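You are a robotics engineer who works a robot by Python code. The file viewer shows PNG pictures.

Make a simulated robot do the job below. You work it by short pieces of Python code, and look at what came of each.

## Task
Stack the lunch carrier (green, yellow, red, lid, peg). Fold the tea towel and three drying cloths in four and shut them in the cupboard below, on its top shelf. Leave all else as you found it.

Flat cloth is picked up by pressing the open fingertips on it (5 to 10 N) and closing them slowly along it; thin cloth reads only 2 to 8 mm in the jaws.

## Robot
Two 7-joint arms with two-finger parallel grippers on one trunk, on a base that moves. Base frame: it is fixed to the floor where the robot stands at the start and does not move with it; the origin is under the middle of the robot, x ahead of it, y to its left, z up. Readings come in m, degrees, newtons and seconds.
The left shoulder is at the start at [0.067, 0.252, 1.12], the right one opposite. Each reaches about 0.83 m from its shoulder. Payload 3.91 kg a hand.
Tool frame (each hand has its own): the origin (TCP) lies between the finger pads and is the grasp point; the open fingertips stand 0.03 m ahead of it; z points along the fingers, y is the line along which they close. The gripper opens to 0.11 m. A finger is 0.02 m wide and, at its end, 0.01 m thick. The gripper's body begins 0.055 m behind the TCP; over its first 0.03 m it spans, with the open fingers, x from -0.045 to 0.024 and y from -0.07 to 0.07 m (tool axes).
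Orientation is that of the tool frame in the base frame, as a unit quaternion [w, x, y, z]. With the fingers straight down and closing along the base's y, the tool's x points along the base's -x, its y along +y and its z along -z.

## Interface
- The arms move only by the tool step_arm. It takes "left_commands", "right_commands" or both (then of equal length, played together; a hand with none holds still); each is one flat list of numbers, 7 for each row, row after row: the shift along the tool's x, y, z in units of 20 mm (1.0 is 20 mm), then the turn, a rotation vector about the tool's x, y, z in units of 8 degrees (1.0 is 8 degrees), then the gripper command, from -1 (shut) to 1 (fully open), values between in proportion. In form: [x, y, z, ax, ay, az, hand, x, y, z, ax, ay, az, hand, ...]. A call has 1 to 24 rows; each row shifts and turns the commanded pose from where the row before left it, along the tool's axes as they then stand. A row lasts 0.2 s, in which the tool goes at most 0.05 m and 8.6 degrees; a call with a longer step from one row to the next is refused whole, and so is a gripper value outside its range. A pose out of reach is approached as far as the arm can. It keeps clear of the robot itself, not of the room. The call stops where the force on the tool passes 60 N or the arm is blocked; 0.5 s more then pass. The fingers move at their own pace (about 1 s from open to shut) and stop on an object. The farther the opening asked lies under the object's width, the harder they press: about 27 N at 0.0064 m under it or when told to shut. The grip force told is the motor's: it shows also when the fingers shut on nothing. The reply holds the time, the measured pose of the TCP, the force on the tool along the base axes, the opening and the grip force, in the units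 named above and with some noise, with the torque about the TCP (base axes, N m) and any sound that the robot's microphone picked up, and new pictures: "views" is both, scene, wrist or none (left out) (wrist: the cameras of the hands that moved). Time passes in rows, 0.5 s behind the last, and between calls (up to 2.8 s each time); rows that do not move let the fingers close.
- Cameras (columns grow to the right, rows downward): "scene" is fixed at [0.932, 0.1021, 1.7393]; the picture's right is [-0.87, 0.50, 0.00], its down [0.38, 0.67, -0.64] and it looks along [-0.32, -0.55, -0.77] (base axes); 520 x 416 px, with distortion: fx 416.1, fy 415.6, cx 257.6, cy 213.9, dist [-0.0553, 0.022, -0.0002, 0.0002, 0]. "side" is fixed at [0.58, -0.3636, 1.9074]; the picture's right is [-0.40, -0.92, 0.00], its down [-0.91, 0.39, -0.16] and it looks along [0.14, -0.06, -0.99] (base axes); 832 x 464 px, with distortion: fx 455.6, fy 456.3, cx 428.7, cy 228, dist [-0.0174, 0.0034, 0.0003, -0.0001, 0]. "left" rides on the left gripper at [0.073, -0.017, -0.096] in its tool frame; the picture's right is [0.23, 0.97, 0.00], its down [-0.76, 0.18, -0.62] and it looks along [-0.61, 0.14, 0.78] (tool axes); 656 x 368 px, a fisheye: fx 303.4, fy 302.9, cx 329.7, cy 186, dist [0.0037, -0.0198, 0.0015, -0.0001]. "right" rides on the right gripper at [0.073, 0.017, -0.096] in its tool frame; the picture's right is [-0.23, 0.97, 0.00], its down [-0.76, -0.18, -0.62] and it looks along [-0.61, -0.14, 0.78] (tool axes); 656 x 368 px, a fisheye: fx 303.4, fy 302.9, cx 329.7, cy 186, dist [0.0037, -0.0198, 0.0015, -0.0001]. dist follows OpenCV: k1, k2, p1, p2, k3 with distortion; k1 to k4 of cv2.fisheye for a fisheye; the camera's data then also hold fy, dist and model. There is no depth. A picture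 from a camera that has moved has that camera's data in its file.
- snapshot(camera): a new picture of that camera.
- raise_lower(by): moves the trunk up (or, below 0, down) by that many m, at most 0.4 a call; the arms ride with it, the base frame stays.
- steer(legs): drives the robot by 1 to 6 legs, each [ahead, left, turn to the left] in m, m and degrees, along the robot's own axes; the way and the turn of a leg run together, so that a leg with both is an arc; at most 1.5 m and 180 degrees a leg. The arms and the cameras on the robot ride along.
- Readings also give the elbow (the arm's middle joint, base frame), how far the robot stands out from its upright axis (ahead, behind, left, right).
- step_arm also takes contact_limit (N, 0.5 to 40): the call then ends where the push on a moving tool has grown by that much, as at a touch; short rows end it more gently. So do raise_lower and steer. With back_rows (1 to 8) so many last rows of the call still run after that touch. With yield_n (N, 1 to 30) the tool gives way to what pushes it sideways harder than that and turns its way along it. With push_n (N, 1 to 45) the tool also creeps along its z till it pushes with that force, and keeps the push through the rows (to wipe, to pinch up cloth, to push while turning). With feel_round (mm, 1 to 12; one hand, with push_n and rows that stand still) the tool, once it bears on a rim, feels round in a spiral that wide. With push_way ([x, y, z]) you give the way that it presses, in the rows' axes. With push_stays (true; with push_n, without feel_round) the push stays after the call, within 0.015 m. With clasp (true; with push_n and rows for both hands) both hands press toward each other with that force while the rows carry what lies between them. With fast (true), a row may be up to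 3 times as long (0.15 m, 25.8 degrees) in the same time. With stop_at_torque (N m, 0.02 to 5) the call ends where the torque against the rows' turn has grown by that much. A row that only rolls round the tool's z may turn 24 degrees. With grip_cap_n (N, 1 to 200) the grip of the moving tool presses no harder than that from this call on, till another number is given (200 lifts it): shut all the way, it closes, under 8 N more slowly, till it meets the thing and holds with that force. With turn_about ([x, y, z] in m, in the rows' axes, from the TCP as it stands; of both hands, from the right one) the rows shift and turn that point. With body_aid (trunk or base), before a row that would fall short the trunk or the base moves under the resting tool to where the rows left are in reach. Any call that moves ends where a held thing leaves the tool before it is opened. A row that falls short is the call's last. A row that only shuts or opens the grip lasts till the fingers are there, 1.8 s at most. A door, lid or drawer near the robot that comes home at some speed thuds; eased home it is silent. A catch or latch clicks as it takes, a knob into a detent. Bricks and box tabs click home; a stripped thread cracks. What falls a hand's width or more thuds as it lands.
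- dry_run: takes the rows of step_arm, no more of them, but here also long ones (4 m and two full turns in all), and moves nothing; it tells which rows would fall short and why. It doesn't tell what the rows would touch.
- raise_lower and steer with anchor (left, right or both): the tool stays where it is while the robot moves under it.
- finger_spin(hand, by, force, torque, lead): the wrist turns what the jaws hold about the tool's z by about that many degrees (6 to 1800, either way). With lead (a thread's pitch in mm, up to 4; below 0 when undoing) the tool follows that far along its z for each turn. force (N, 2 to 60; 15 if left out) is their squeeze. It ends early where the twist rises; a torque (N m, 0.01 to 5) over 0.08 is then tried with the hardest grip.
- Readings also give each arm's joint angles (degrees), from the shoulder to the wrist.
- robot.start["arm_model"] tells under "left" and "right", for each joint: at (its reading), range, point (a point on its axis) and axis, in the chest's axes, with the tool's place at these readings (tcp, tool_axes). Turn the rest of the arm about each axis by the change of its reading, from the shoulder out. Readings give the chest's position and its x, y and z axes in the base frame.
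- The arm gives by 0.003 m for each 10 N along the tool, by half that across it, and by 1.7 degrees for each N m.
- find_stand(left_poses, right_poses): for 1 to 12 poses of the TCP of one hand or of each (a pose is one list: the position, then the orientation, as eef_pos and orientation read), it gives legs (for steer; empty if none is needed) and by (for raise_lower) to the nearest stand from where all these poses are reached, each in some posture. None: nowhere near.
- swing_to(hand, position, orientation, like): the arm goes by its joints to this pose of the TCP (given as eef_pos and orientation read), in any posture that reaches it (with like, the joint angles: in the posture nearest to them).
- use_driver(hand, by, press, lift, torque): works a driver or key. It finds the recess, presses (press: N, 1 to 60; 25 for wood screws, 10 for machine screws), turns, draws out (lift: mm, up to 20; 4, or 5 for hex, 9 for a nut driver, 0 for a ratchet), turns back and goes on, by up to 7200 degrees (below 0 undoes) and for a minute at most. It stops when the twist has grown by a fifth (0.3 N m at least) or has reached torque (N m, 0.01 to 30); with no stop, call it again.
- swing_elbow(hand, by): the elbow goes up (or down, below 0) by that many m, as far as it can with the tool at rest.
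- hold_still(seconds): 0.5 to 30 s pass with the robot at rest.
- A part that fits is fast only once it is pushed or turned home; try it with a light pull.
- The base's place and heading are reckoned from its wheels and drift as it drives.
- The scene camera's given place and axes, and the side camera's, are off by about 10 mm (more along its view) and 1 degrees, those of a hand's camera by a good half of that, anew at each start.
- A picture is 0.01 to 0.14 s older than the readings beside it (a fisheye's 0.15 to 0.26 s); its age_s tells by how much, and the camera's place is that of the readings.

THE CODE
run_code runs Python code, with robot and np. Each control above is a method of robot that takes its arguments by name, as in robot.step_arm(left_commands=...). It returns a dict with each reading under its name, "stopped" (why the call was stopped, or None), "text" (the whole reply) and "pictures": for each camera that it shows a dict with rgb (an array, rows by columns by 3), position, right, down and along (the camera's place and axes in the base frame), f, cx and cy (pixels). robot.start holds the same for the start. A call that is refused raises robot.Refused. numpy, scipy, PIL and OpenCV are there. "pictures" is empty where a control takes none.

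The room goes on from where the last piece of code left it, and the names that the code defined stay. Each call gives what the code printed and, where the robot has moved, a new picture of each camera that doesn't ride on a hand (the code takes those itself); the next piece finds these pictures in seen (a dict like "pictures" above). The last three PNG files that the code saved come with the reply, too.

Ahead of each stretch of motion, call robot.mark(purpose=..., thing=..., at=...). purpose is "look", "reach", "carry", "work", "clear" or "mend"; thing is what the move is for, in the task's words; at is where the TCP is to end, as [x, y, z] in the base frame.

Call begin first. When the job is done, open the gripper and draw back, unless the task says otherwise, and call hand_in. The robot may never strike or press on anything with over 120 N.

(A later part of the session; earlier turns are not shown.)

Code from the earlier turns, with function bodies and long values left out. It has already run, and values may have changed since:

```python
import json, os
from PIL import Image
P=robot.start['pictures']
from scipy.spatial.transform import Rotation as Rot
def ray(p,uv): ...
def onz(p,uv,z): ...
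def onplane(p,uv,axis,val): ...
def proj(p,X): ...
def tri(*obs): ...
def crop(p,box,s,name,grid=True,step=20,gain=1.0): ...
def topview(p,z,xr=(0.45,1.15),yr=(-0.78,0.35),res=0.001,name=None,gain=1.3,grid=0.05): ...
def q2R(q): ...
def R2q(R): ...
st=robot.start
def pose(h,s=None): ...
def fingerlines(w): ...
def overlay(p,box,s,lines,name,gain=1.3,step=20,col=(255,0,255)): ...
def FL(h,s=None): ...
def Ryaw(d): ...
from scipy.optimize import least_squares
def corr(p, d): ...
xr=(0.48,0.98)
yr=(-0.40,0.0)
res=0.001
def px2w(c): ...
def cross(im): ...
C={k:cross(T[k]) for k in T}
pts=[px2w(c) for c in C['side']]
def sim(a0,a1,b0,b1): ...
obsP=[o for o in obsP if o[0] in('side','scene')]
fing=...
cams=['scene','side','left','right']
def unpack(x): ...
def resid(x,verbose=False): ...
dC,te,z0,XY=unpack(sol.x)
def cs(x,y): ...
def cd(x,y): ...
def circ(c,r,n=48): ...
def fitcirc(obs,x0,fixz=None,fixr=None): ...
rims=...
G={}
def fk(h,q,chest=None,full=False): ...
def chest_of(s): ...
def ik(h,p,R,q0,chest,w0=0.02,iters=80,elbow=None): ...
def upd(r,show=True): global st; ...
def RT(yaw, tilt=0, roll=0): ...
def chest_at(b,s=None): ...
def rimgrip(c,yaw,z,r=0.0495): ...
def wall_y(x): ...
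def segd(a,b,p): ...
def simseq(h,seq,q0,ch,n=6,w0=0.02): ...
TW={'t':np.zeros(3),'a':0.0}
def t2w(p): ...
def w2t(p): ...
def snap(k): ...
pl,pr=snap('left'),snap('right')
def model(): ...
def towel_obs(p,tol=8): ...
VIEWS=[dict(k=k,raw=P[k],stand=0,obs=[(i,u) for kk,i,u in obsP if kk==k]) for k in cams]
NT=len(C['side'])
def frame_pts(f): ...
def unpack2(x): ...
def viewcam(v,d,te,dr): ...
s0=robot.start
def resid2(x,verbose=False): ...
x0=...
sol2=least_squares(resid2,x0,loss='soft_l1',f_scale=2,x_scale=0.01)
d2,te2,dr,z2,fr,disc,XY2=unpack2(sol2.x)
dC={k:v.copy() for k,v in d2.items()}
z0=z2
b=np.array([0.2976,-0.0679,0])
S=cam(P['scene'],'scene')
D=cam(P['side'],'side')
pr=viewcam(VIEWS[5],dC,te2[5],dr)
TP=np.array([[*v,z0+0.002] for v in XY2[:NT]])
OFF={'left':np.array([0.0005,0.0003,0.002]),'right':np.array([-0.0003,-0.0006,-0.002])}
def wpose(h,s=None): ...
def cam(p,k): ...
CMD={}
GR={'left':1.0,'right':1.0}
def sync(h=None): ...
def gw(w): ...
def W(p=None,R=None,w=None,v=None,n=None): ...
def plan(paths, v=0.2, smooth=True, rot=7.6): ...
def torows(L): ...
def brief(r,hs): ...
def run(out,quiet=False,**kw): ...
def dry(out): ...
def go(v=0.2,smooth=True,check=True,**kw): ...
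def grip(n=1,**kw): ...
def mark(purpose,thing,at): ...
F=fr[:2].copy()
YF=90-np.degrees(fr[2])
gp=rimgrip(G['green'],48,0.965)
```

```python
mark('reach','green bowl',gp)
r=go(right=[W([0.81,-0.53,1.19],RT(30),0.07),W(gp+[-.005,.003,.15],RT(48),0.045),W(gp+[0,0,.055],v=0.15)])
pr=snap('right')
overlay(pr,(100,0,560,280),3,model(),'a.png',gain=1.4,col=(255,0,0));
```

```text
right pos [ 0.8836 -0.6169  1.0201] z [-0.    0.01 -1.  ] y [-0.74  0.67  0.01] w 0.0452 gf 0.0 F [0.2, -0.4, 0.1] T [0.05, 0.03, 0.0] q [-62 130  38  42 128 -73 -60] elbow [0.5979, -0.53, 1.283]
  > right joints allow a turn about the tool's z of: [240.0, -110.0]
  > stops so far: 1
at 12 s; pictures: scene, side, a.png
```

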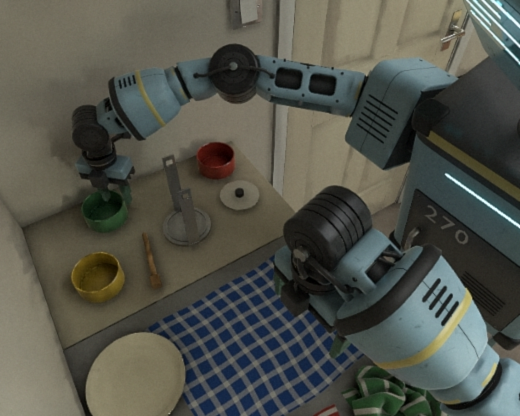

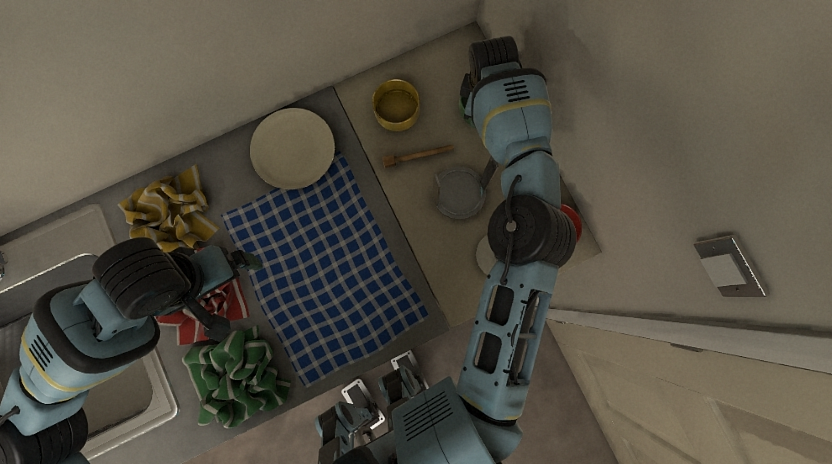

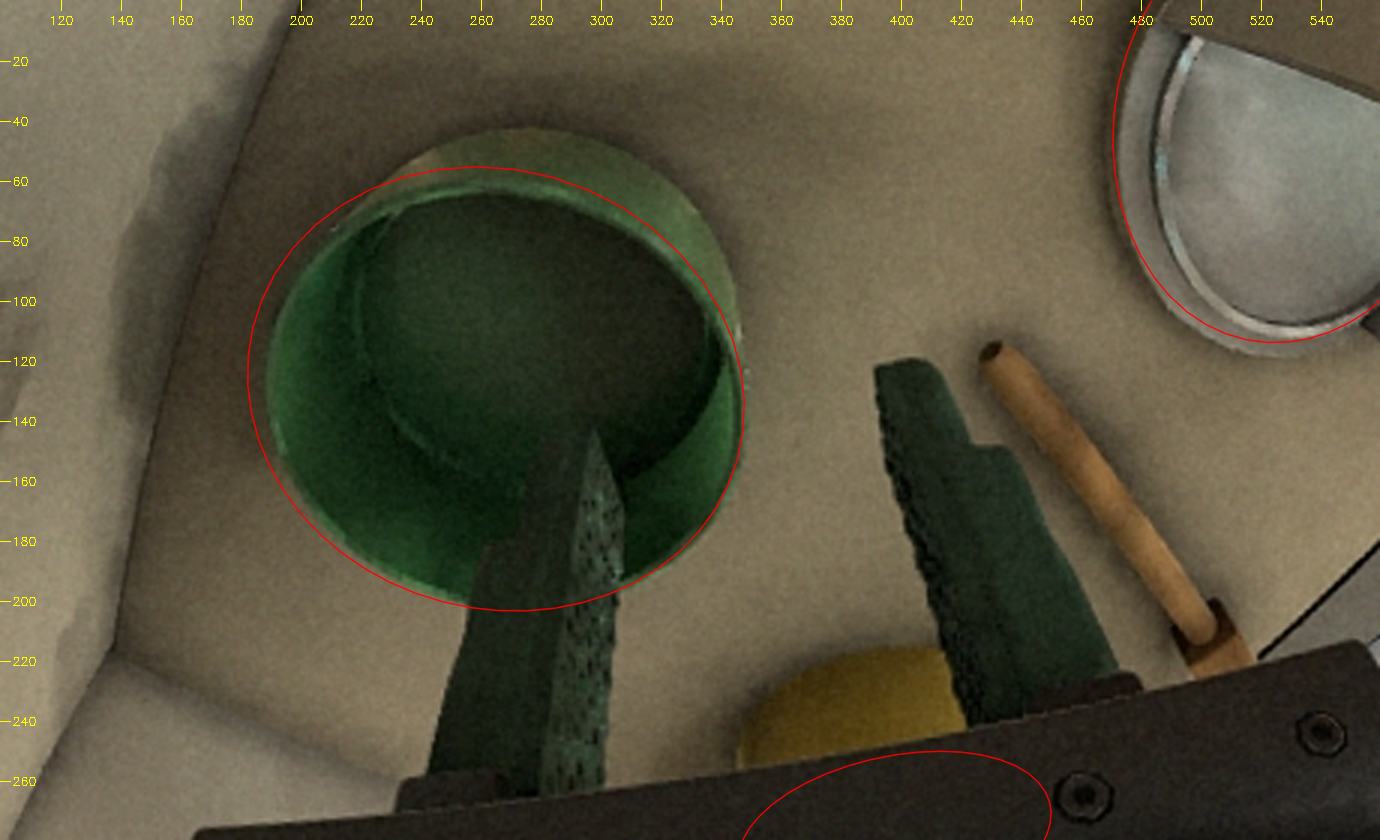

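```python
def c3(L,x0=100,y0=0,s=3): return [np.array([x0+x/s-.5,y0+y/s-.5]) for x,y in L]
rim=c3([(266,375),(300,262),(385,200),(490,180),(620,215),(715,310),(743,420),(690,545),(640,583),(450,598),(350,550),(290,475)])
for z in (0.955,0.958,0.961): print(z,fitcirc([(pr,rim)],G['green'],fixz=z))
bot=c3([(420,152),(530,127),(640,155),(712,225),(735,290)])
print(fitcirc([(pr,bot)],G['green'],fixz=0.914,fixr=0.05),fitcirc([(pr,bot)],G['green'],fixz=0.911,fixr=0.05))
print('peg tip',onz(pr,c3([(991,351)])[0],0.913))
```

```text
0.955 (array([ 0.9231, -0.6472, 11.3293,  0.0518]), np.float64(0.44221462103122644))
0.958 (array([ 0.9213, -0.6476,  0.9947,  0.0508]), np.float64(0.4340553239437541))
0.961 (array([ 0.9194, -0.648 ,  0.9777,  0.0499]), np.float64(0.42589602679489064))
(array([ 0.9186, -0.6477,  0.9603,  0.0517]), np.float64(0.38806451300449685)) (array([ 0.9191, -0.6475,  0.9603,  0.0517]), np.float64(0.4985228581726622))
peg tip [ 0.8589 -0.5483  0.913 ]
at 12 s; pictures: none, as the robot has not moved
```

```python
gp=rimgrip([0.9197,-0.648],48,0.966,0.049)
mark('reach','green bowl',gp)
r=go(right=[W(gp,RT(48),0.03,v=0.1)])
r=grip(right=0.0)
pr=snap('right')
crop(pr,(0,0,656,368),2,'a.png',gain=1.4,step=50);
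```

```text
right pos [ 0.8834 -0.6155  0.9655] z [ 0.  0. -1.] y [-0.74  0.67 -0.  ] w 0.0302 gf 0.0 F [0.0, -0.3, 0.1] T [0.03, -0.01, 0.01] q [-67 134  26  40 142 -65 -64] elbow [0.6119, -0.514, 1.2649]
  > right joints allow a turn about the tool's z of: [240.0, -110.0]
  > stops so far: 1
right pos [ 0.8834 -0.6155  0.9656] z [ 0.  0. -1.] y [-0.74  0.67  0.  ] w 0.0031 gf 26.9 F [0.0, -0.5, 0.0] T [0.11, 0.03, 0.01] q [-67 134  26  40 142 -65 -64] elbow [0.6122, -0.5141, 1.2642]
  > left_mean force: [0.36, -0.08, 0.33]
  > right_mean force: [0.1, -0.51, 0.16]
  > right joints allow a turn about the tool's z of: [240.0, -110.0]
  > stops so far: 1
at 14 s; pictures: scene, side, a.png
```

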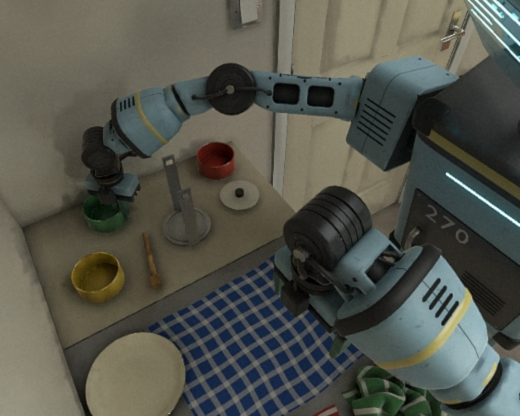

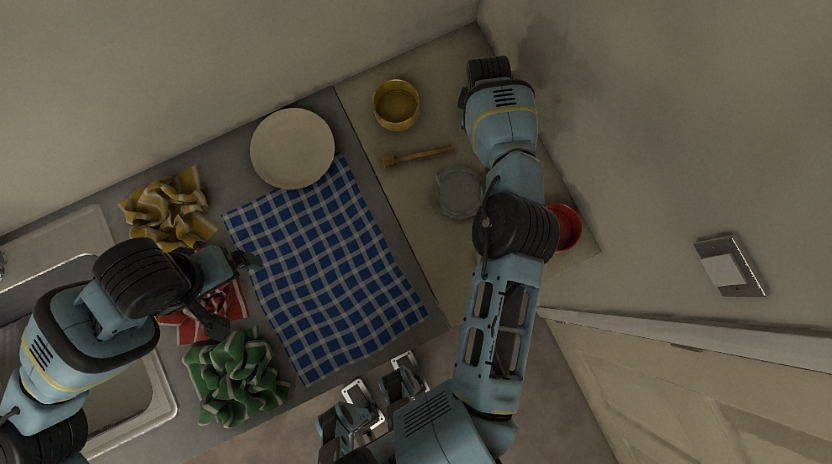

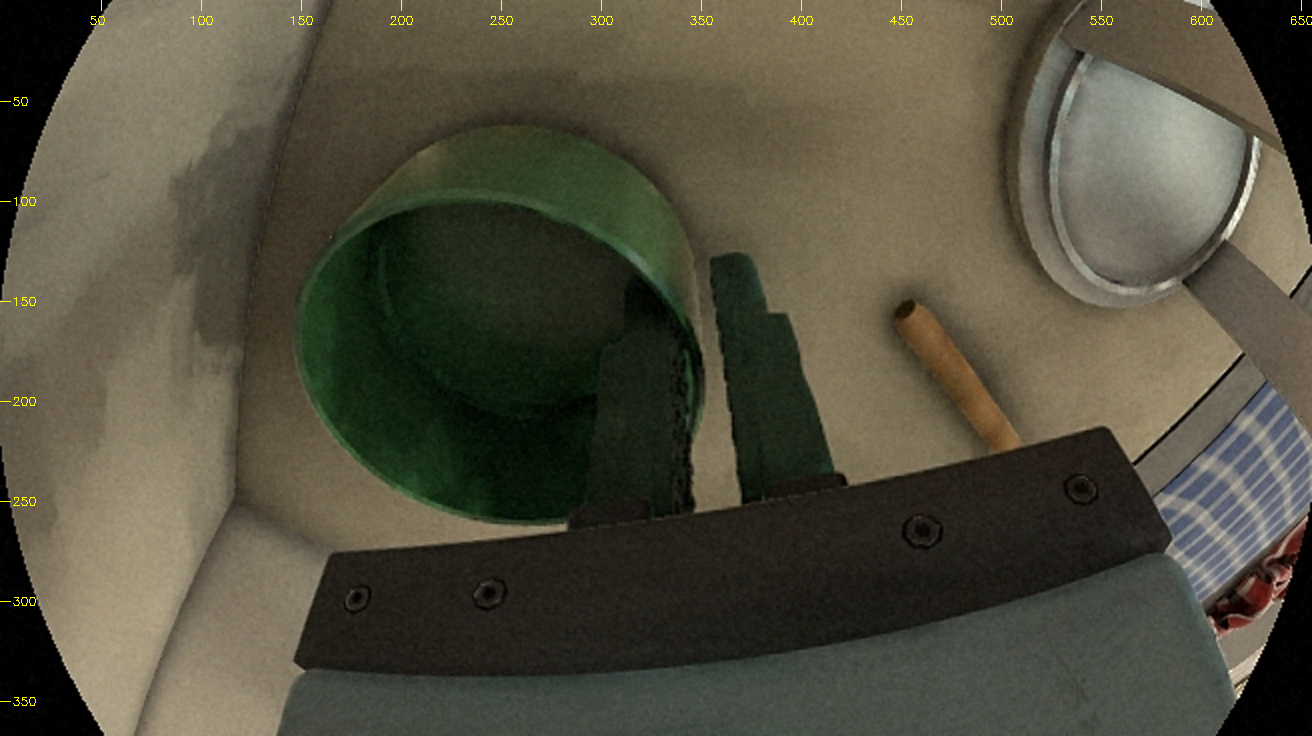

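```python
tp=rimgrip(F,YF,0.972,0.049)
mark('carry','green bowl',tp)
r=go(right=[W(gp+[-.002,.001,.03],v=0.12),W([0.862,-0.603,1.175],RT(58)),W(tp+[0,0,.205],RT(YF))])
```

```text
right pos [ 0.7079 -0.5164  1.1765] z [-0.01  0.   -1.  ] y [-1.    0.09  0.01] w 0.0029 gf 26.5 F [0.1, -0.5, -1.6] T [0.08, 0.08, 0.0] q [  9 117   4 106 116 -84 -62] elbow [0.4171, -0.6049, 1.3911]
  > right joints allow a turn about the tool's z of: [250.0, -110.0]
  > stops so far: 1
at 17 s; pictures: scene, side
```

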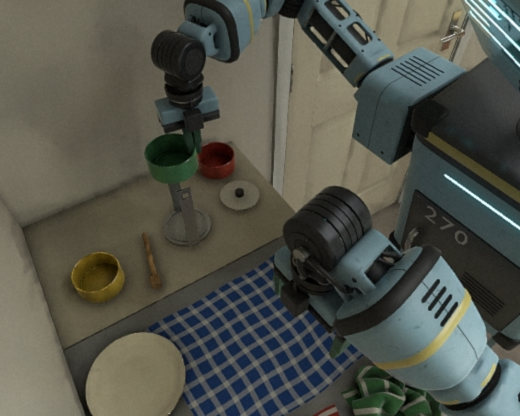

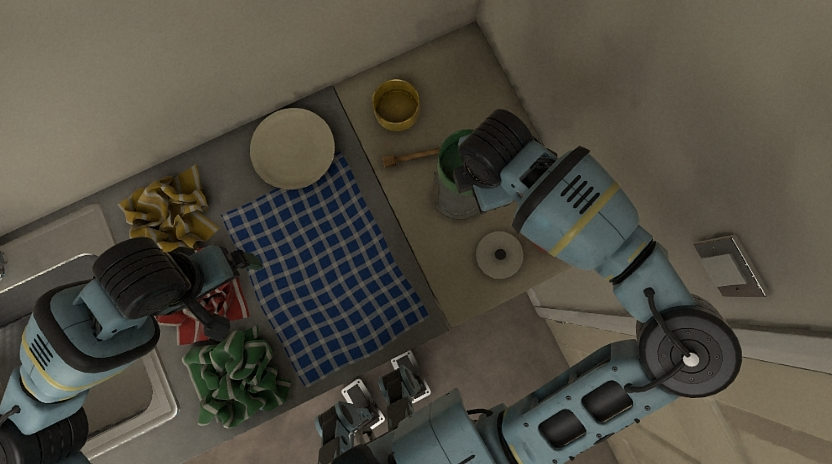

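```python
pr=snap('right')
def framelines(f=None):
    f=fr if f is None else f
    q=frame_pts(f); L=[q[[0,1]],q[[2,3]]]+[np.array([v,[v[0],v[1],0.916]]) for v in q]+[circ([f[0],f[1],.916],.0593)]
    return L
def bowl_lines(c,zr,r=0.0505): return [circ([c[0],c[1],zr],r),circ([c[0],c[1],zr-0.046],r)]
p,R=wpose('right'); cb=p-0.049*R[:,1]
overlay(pr,(60,0,560,300),3,framelines()+bowl_lines(cb,p[2]-0.0055),'a.png',gain=1.4,col=(255,0,0));
S=snap('scene')
overlay(S,(110,60,270,260),6,framelines()+bowl_lines(cb,p[2]-0.0055),'b.png',gain=1.4,col=(255,0,0));
```

```text
at 17 s; pictures: a.png, b.png
```

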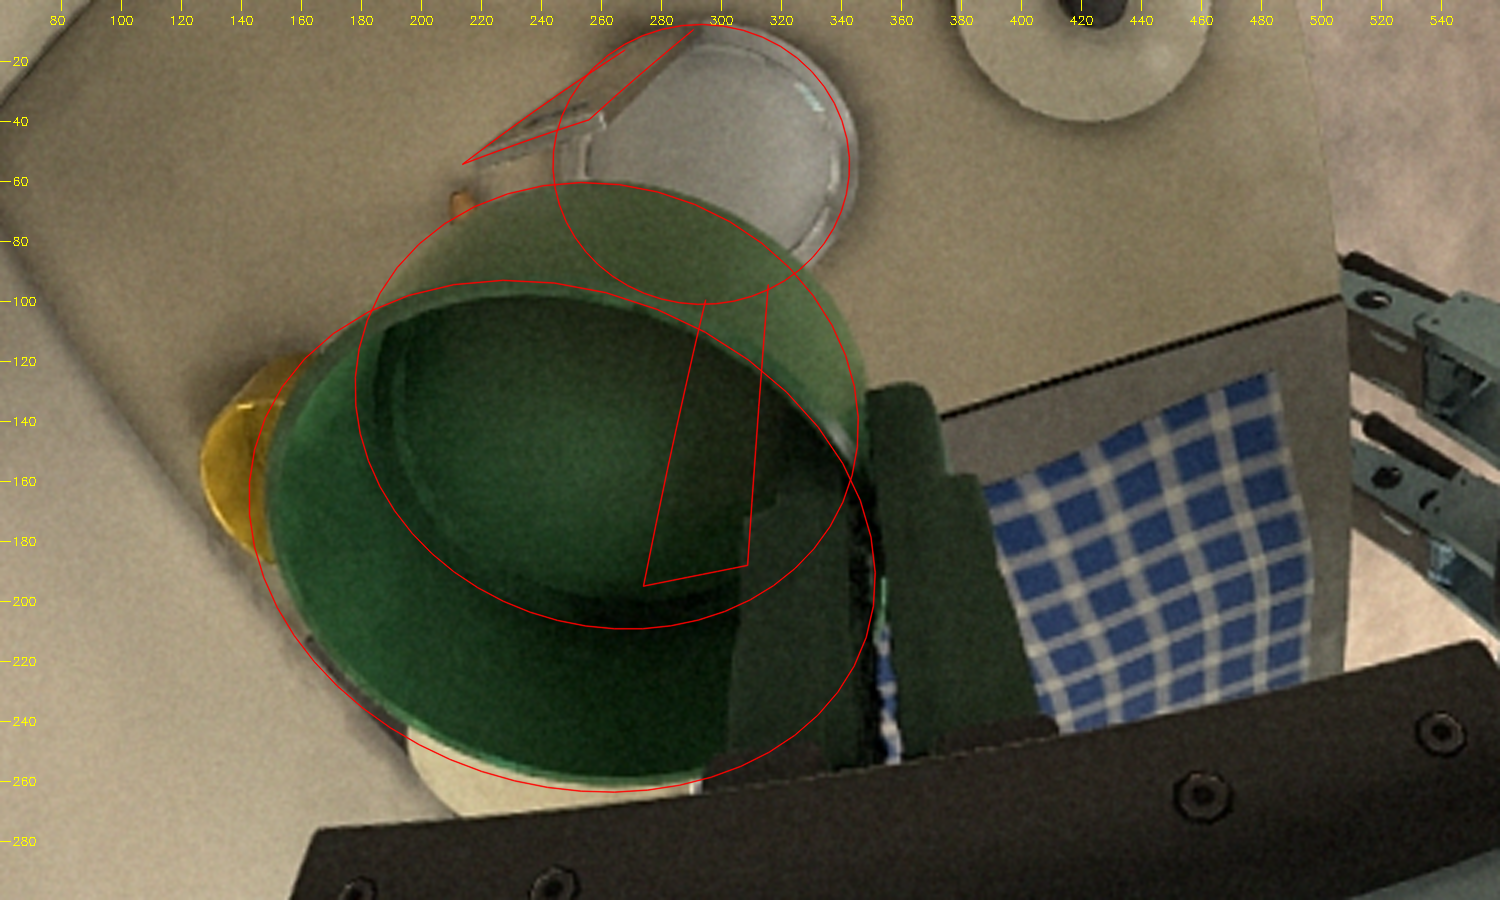

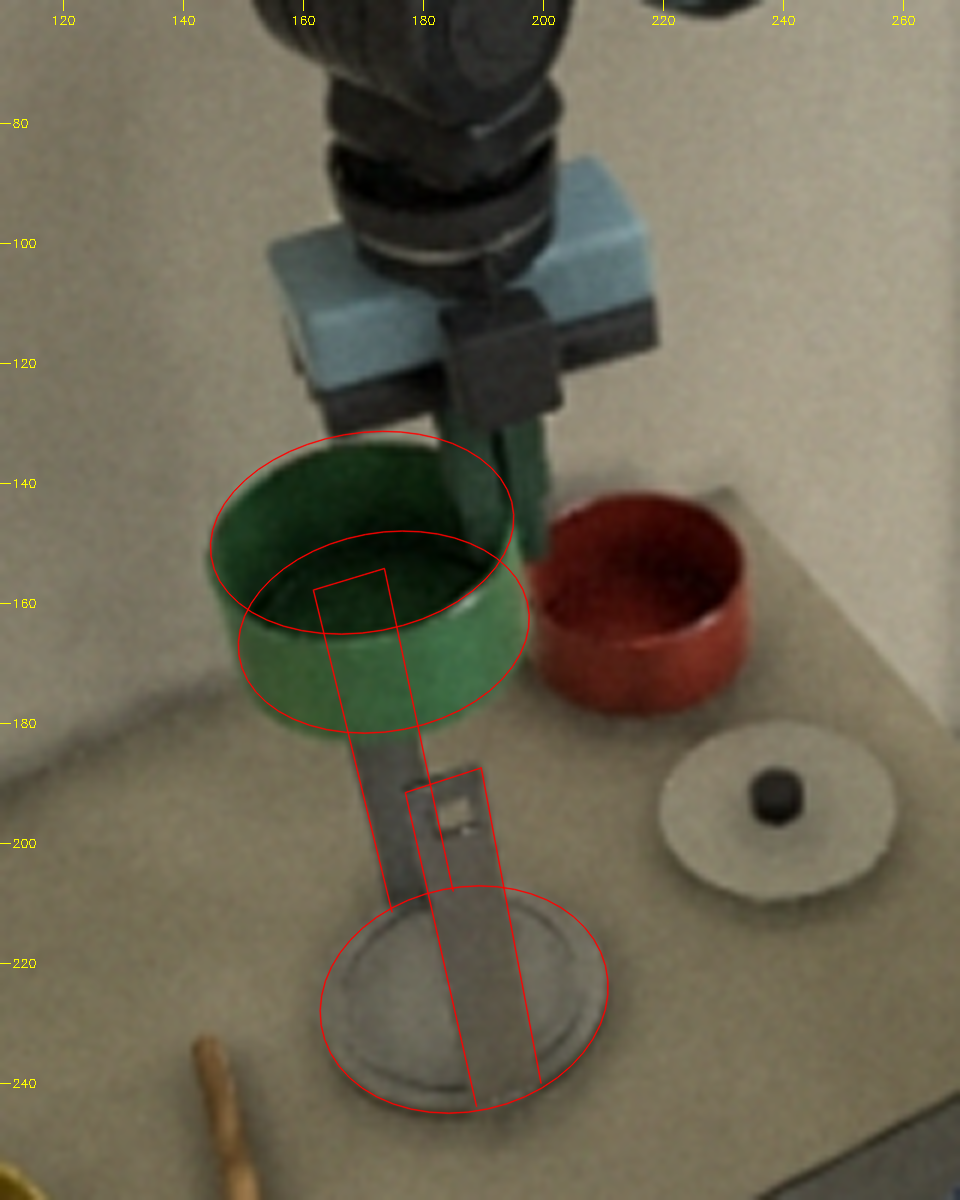

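```python
rim=c3([(266,500),(300,385),(385,315),(500,290),(640,305),(760,365),(850,455),(670,785),(560,780),(420,730),(320,640)],60)
for z in (1.166,1.168,1.171): print('rim',z,fitcirc([(pr,rim)],[*cb[:2],z,.05],fixz=z))
bot=c3([(410,255),(500,195),(600,181),(720,210),(810,280),(860,375)],60)
for z in (1.119,1.122,1.125): print('bot',z,fitcirc([(pr,bot)],[*cb[:2],z,.05],fixz=z))
dsc=c3([(555,160),(715,22),(800,55),(845,110),(858,175),(840,235)],60)
print('disc',fitcirc([(pr,dsc)],[*F,.916,.059],fixz=.916,fixr=0.0593))
q=onz(pr,np.array(c3([(473,164),(603,120)],60)),1.1018); print(q,q.mean(0),frame_pts(fr)[:2].mean(0))
```

```text
rim 1.166 (array([ 0.757 , -0.5172,  1.1609,  0.0514]), np.float64(0.550429912594456))
rim 1.168 (array([ 0.7557, -0.5186,  1.1669,  0.0504]), np.float64(0.5402446041251607))
rim 1.171 (array([ 0.7539, -0.5207,  1.171 ,  0.049 ]), np.float64(0.524966641452514))
bot 1.119 (array([ 0.7583, -0.5176,  1.119 ,  0.053 ]), np.float64(0.08525579169585037))
bot 1.122 (array([ 0.7569, -0.519 ,  1.122 ,  0.052 ]), np.float64(0.08360656389955935))
bot 1.125 (array([ 0.7556, -0.5204,  1.125 ,  0.051 ]), np.float64(0.08195733607695684))
disc (array([ 0.754 , -0.5199,  0.916 ,  0.059 ]), np.float64(0.7350114318779433))
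[[ 0.7631 -0.5764  1.1018]
 [ 0.7355 -0.5737  1.1018]] [ 0.7493 -0.575   1.1018] [ 0.7516 -0.5762  1.1018]
at 17 s; pictures: none, as the robot has not moved
```

```python
tp=rimgrip(F+[-0.001,0],YF,0.968,0.049)
mark('carry','green bowl',tp)
r=go(right=[W([*tp[:2],1.142],RT(YF),v=0.05)],contact_limit=5,smooth=False)
if not r['stopped']:
    r=go(right=[W([*tp[:2],0.988],v=0.13)])
    pr=snap('right'); p,R=wpose('right'); cb=p-0.049*R[:,1]
    overlay(pr,(60,0,560,300),3,framelines()+bowl_lines(cb,p[2]-0.0075),'a.png',gain=1.4,col=(255,0,0));
```

```text
right pos [ 0.7071 -0.5167  1.1414] z [-0.01  0.   -1.  ] y [-1.    0.09  0.01] w 0.0029 gf 27.3 F [0.1, -0.6, -1.2] T [0.09, 0.08, 0.01] q [  8 114   2 108 113 -80 -61] elbow [0.42, -0.6109, 1.376]
  > right joints allow a turn about the tool's z of: [250.0, -110.0]
  > stops so far: 1
right pos [ 0.7071 -0.5165  0.988 ] z [ 0.  0. -1.] y [-1.    0.09  0.  ] w 0.0029 gf 27.3 F [-0.1, -0.2, -1.1] T [0.04, 0.05, 0.0] q [-16 108   4 110  98 -61 -56] elbow [0.4571, -0.619, 1.3229]
  > right joints allow a turn about the tool's z of: [260.0, -110.0]
  > stops so far: 1
at 21 s; pictures: scene, side, a.png
```

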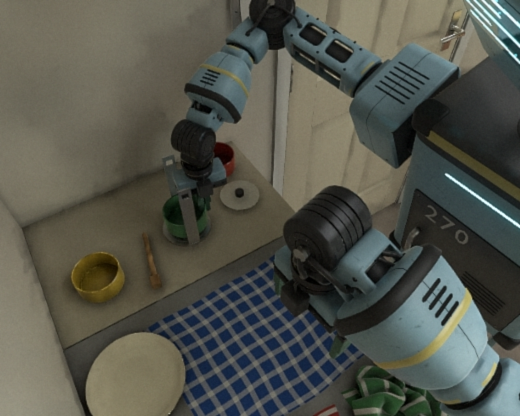

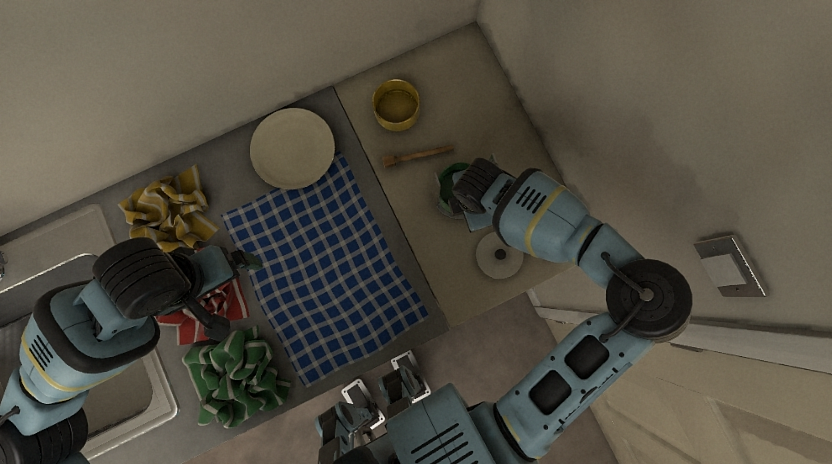

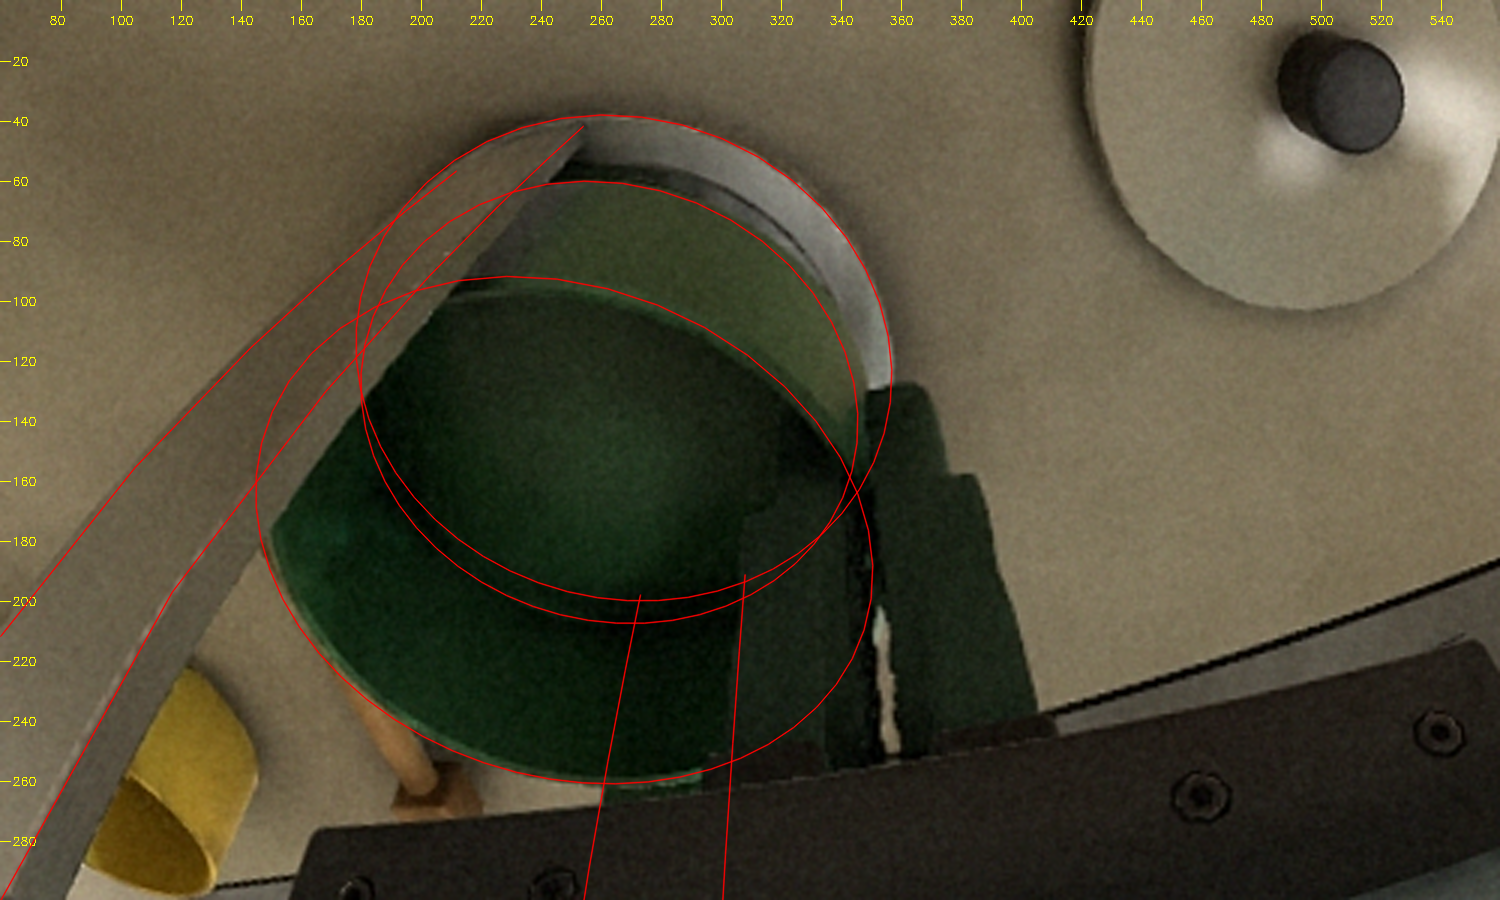

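```python
tp=rimgrip(F+[0.0003,0],YF,0.966,0.049)
r=go(right=[W([*tp[:2],0.981],RT(YF),v=0.03),W(tp,v=0.012)],contact_limit=4,smooth=False)
pr=snap('right'); p,R=wpose('right'); cb=p-0.049*R[:,1]
overlay(pr,(60,0,560,300),3,framelines(),'a.png',gain=1.4,col=(255,0,0));
```

```text
right pos [ 0.7088 -0.5161  0.9751] z [ 0. -0. -1.] y [-1.    0.09 -0.  ] w 0.0029 gf 27.0 F [-0.1, -0.4, 0.3] T [0.07, -0.04, -0.02] q [-20 109   5 109  98 -59 -55] elbow [0.4642, -0.6171, 1.321]
  > right joints allow a turn about the tool's z of: [260.0, -110.0]
  > stops so far: 1
  > stopped in row 7 (right hand): the force on the tool changed by as much as was asked; the commanded pose now lies on the row's line, as far along as the tool got
at 23 s; pictures: scene, side, a.png
```

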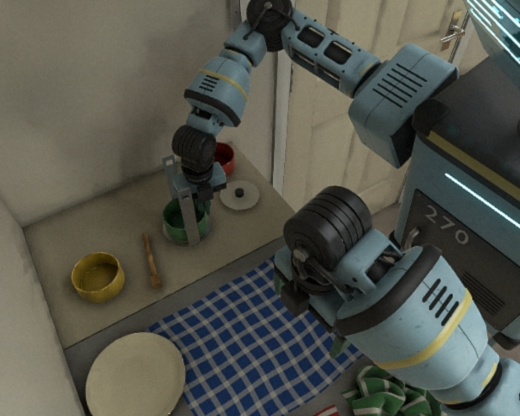

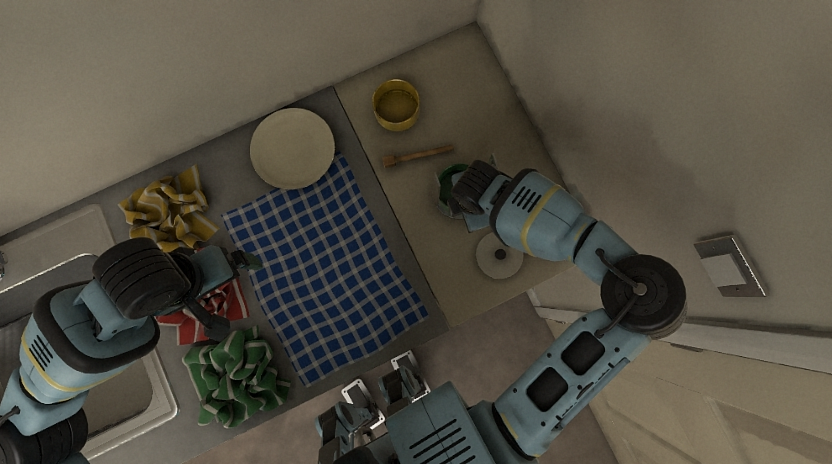

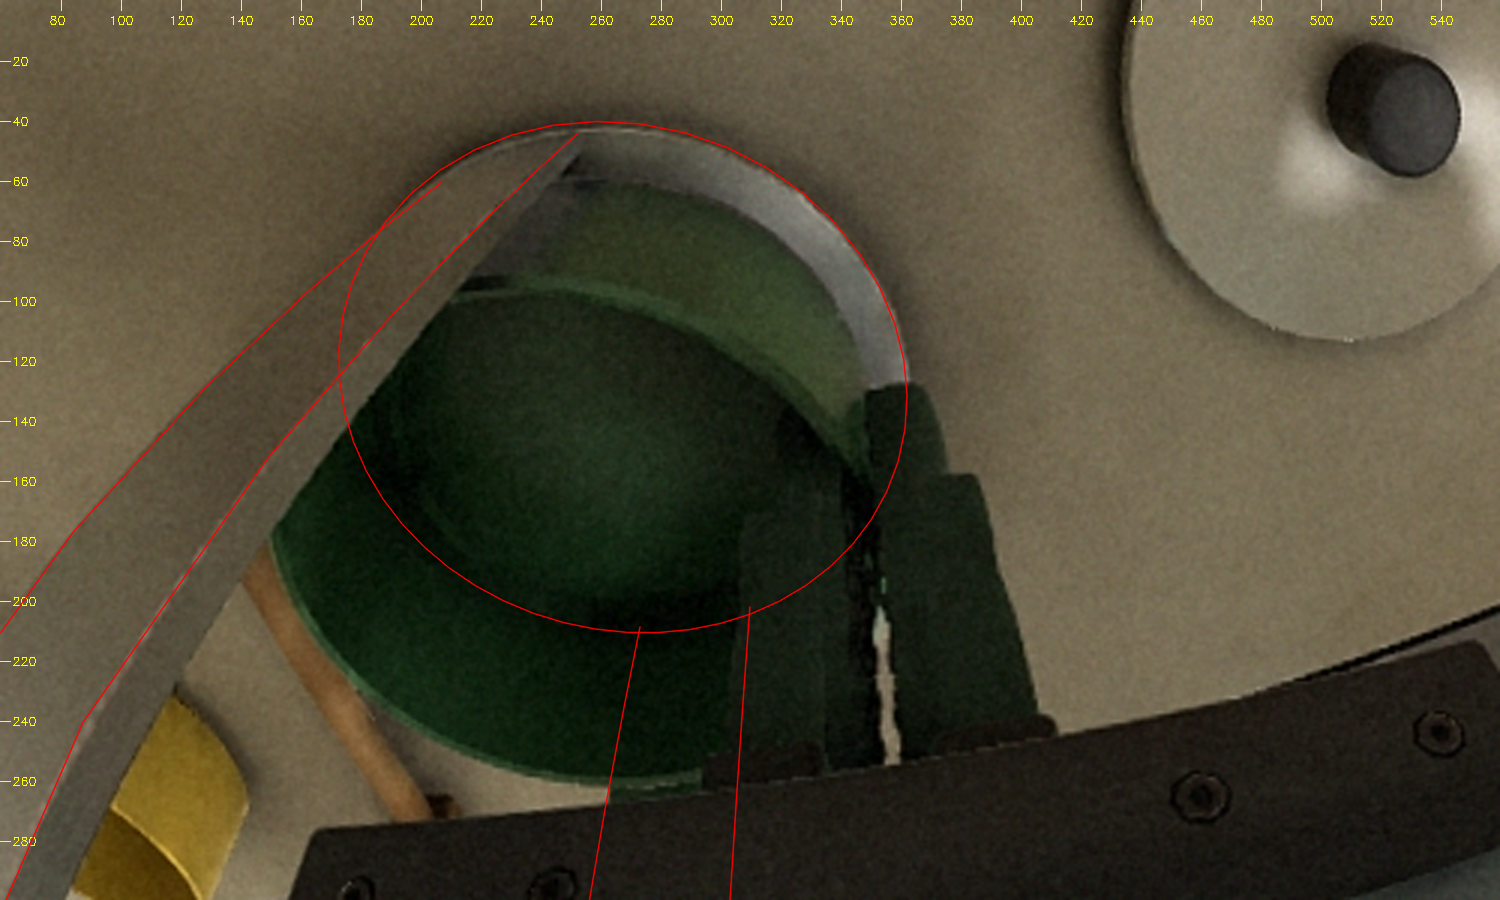

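```python
print(sorted(os.listdir('pics'))[-30:])
dsc=c3([(480,157),(600,127),(700,140),(800,195),(870,280),(907,375)],60)
for z in (.912,.916): print('disc',fitcirc([(pr,dsc)],[*F,.916,.059],fixz=z))
bot=c3([(545,184),(600,181),(720,210),(810,280),(860,375)],60)
for z in (.919,.922,.925): print('bot',z,fitcirc([(pr,bot)],[*cb[:2],z,.05],fixz=z))
crop(pr,(190,25,380,150),7,'a.png',gain=1.7,step=10)
S=snap('scene'); crop(S,(150,180,225,255),12,'b.png',gain=1.9,step=10);
```

```text
['016_scene.json', '016_scene.png', '016_side.json', '016_side.png', '020_right.json', '020_right.png', '021_scene.json', '021_scene.png', '021_side.json', '021_side.png', '024_scene.json', '024_scene.png', '024_side.json', '024_side.png', '025_right.json', '025_right.png', '026_scene.json', '026_scene.png', '031_right.json', '031_right.png', '032_scene.json', '032_scene.png', '032_side.json', '032_side.png', '035_right.json', '035_right.png', '036_scene.json', '036_scene.png', '036_side.json', '036_side.png']
disc (array([ 0.7576, -0.5185,  0.9312,  0.0598]), np.float64(0.35748452110187356))
disc (array([ 0.7559, -0.5203,  0.916 ,  0.0583]), np.float64(0.3485957153908872))
bot 0.919 (array([ 0.7585, -0.5183,  4.8214,  0.0522]), np.float64(0.06557233468669531))
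bot 0.922 (array([ 0.7572, -0.5197,  2.2249,  0.0512]), np.float64(0.06429386850424111))
bot 0.925 (array([ 0.7558, -0.5211,  2.2303,  0.0501]), np.float64(0.063015402304912))
at 23 s; pictures: a.png, b.png
```

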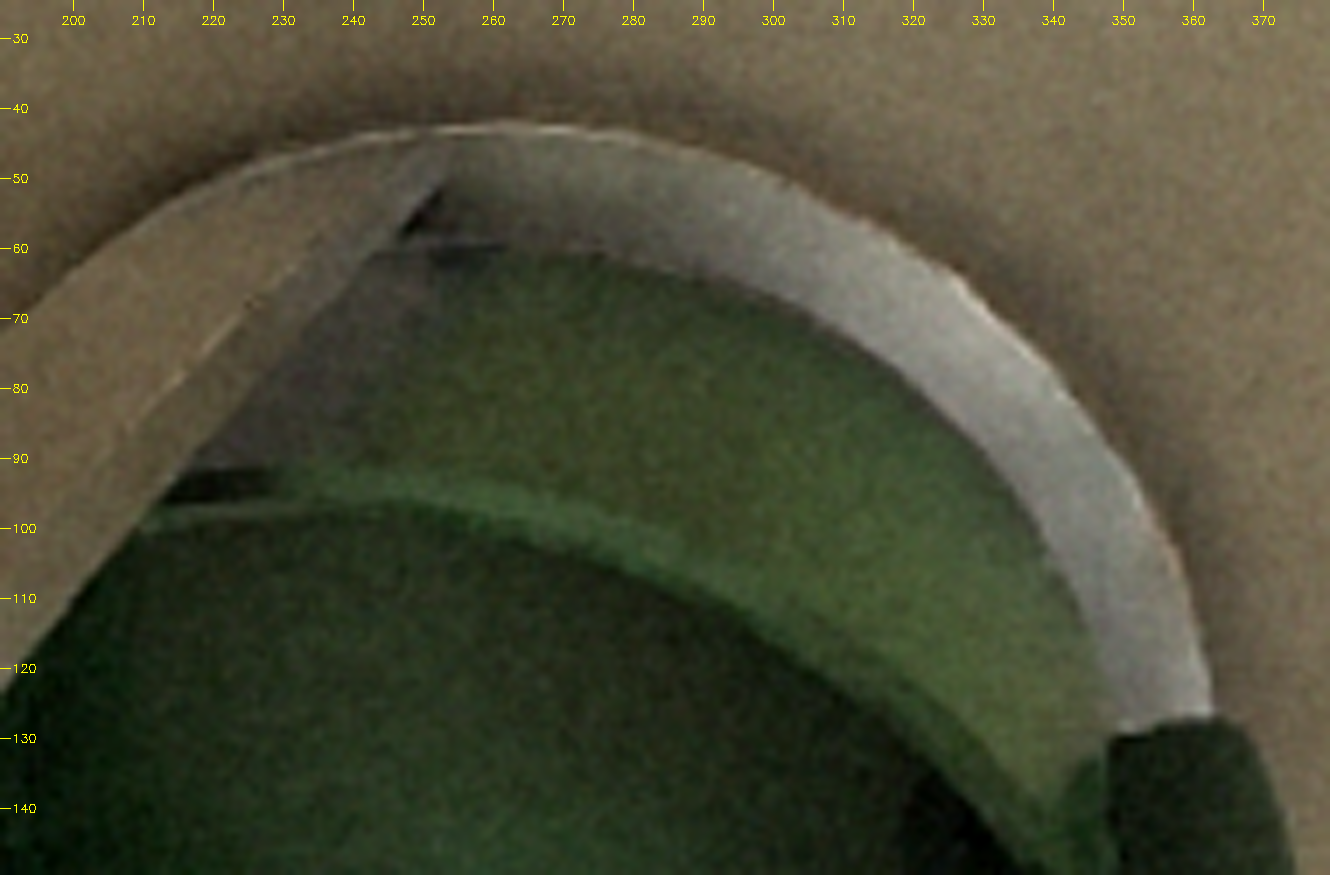

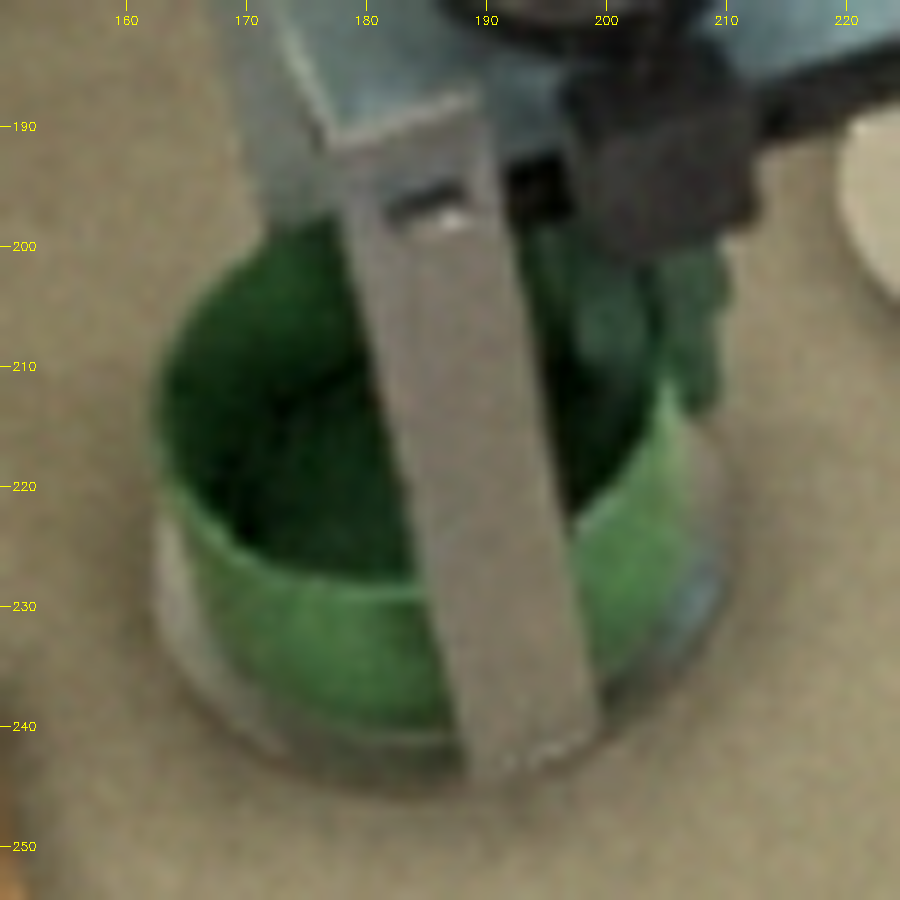

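```python
overlay(S,(150,180,225,255),12,bowl_lines(F,0.968)+[circ([*F,.9145],.059)],'b.png',gain=1.9,step=10,col=(255,0,0));
Dn=snap('side')
overlay(Dn,(420,150,500,230),12,bowl_lines(F,0.968)+[circ([*F,.9145],.059)],'a.png',gain=1.9,step=10,col=(255,0,0));
im=np.array(Image.open('pics/020_right.png').convert('RGB')); crop(im,(490,0,656,170),6,'c.png',gain=1.3,step=10);
print(open('pics/020_right.json').read())
```

```text
{"position": [0.823, -0.6546, 1.0626], "right": [-0.5707, 0.8212, 0.0013], "down": [0.6411, 0.4446, 0.6256], "along": [0.5131, 0.3578, -0.7802], "f": 303.4, "cx": 329.7, "cy": 186.0, "fy": 302.9, "dist": [0.0037, -0.0198, 0.0015, -0.0001], "model": "fisheye", "age_s": 0.222}
at 23 s; pictures: b.png, a.png, c.png
```

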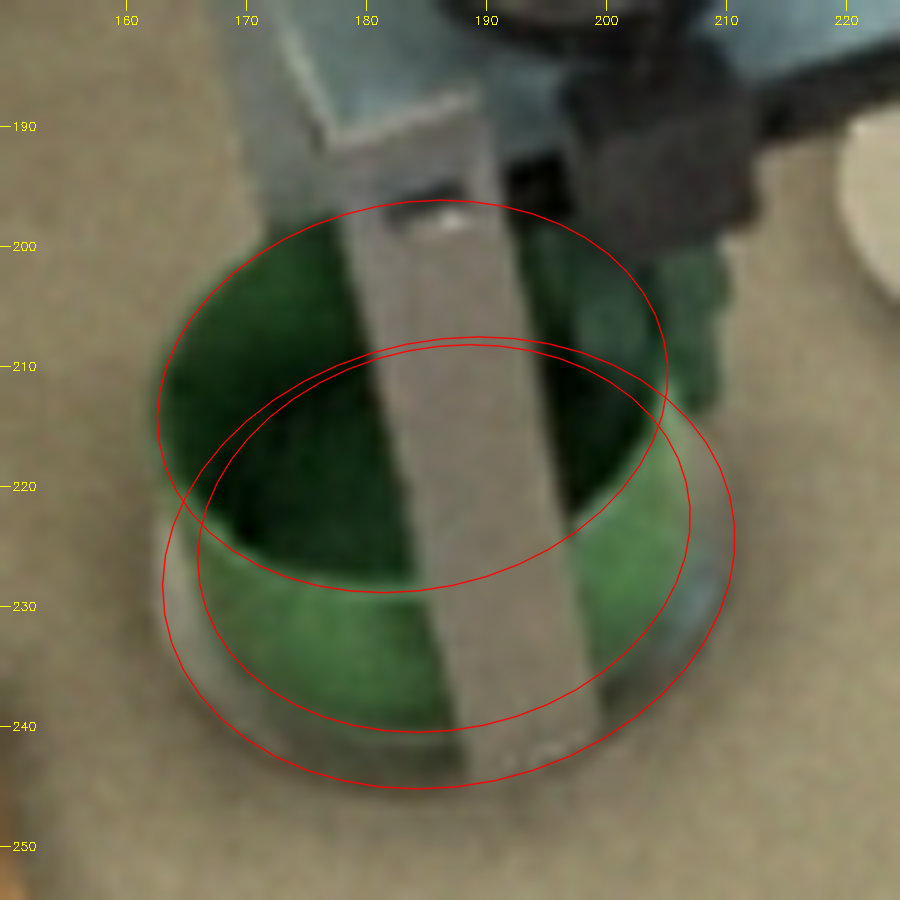

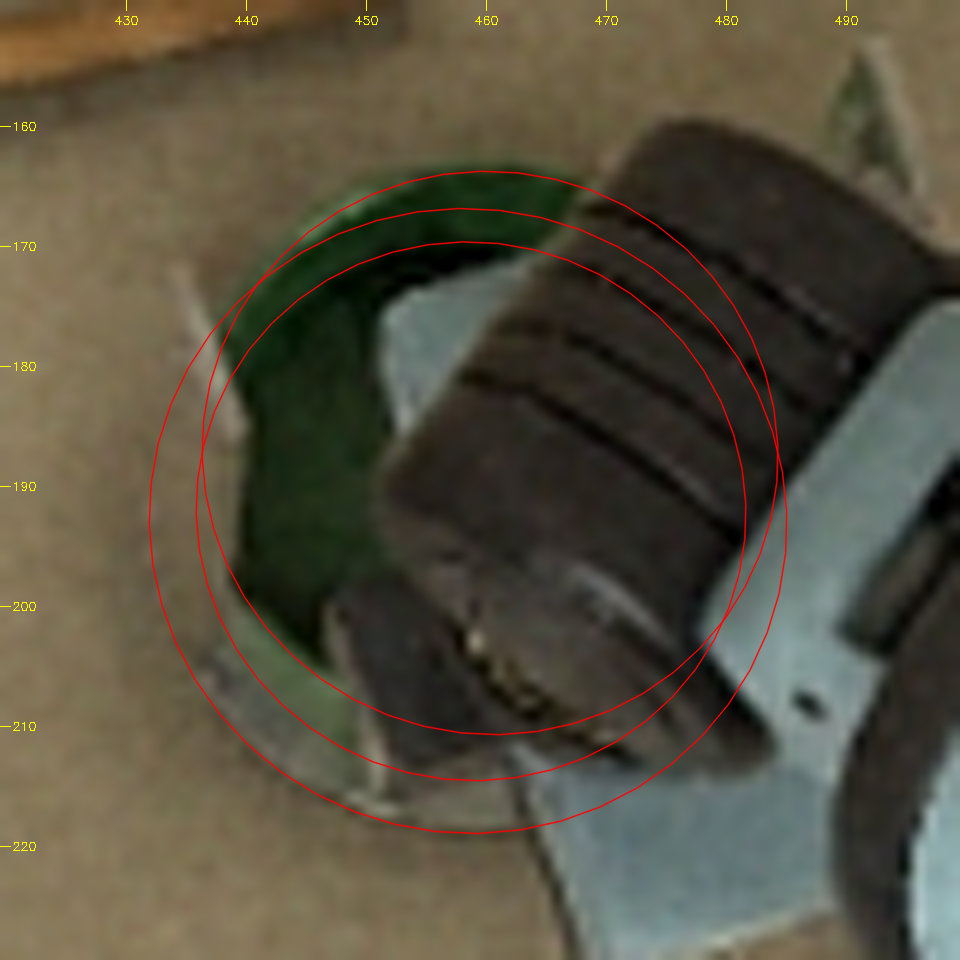

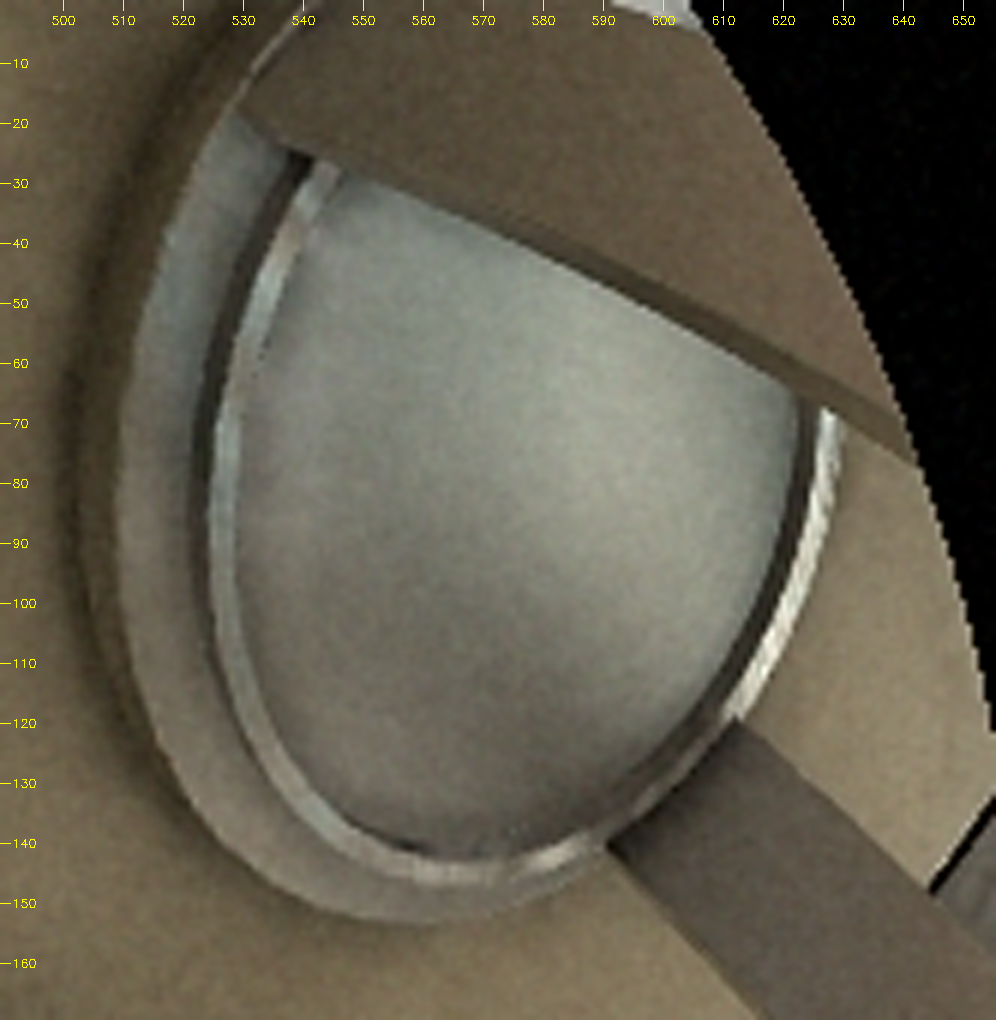

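```python
p,R=wpose('right')
yp=rimgrip(G['yellow'][:2]+[0,0.002],80,0.966,0.049)
mark('clear','green bowl',p+[0,0,.17])
r=grip(right=0.03,quiet=True)
path=[W(p+[0,0,.04],v=0.15),W(p+[0.005,0,.175]),W([0.90,-0.475,1.14],RT(80),0.04),W(yp+[0,0,.05])]
dry(plan({'right':path+[W(yp)]}))
mark('reach','yellow bowl',yp)
r=go(right=path)
pr=snap('right')
overlay(pr,(60,0,560,300),3,[circ(G['yellow'],0.0505)],'a.png',gain=1.4,col=(255,0,0));
```

```text
19 rows; dry: right hand would fall short: row 18 (row 18: joint 1, 2 at its end (1 is at the shoulder); short by 0.019 m and 0.0 degrees; another posture of the arm reaches the last pose; with body_aid the robot looks for a place from which the rows are in reach)
right pos [ 0.9417 -0.4605  1.0143] z [-0.  0. -1.] y [-0.98  0.17  0.  ] w 0.04 gf 0.0 F [0.1, -0.3, 0.2] T [0.04, 0.02, 0.0] q [-65 146  38  43 132 -71 -77] elbow [0.646, -0.451, 1.287]
  > right joints allow a turn about the tool's z of: [250.0, -90.0]
  > stops so far: 1
at 27 s; pictures: scene, side, a.png
```

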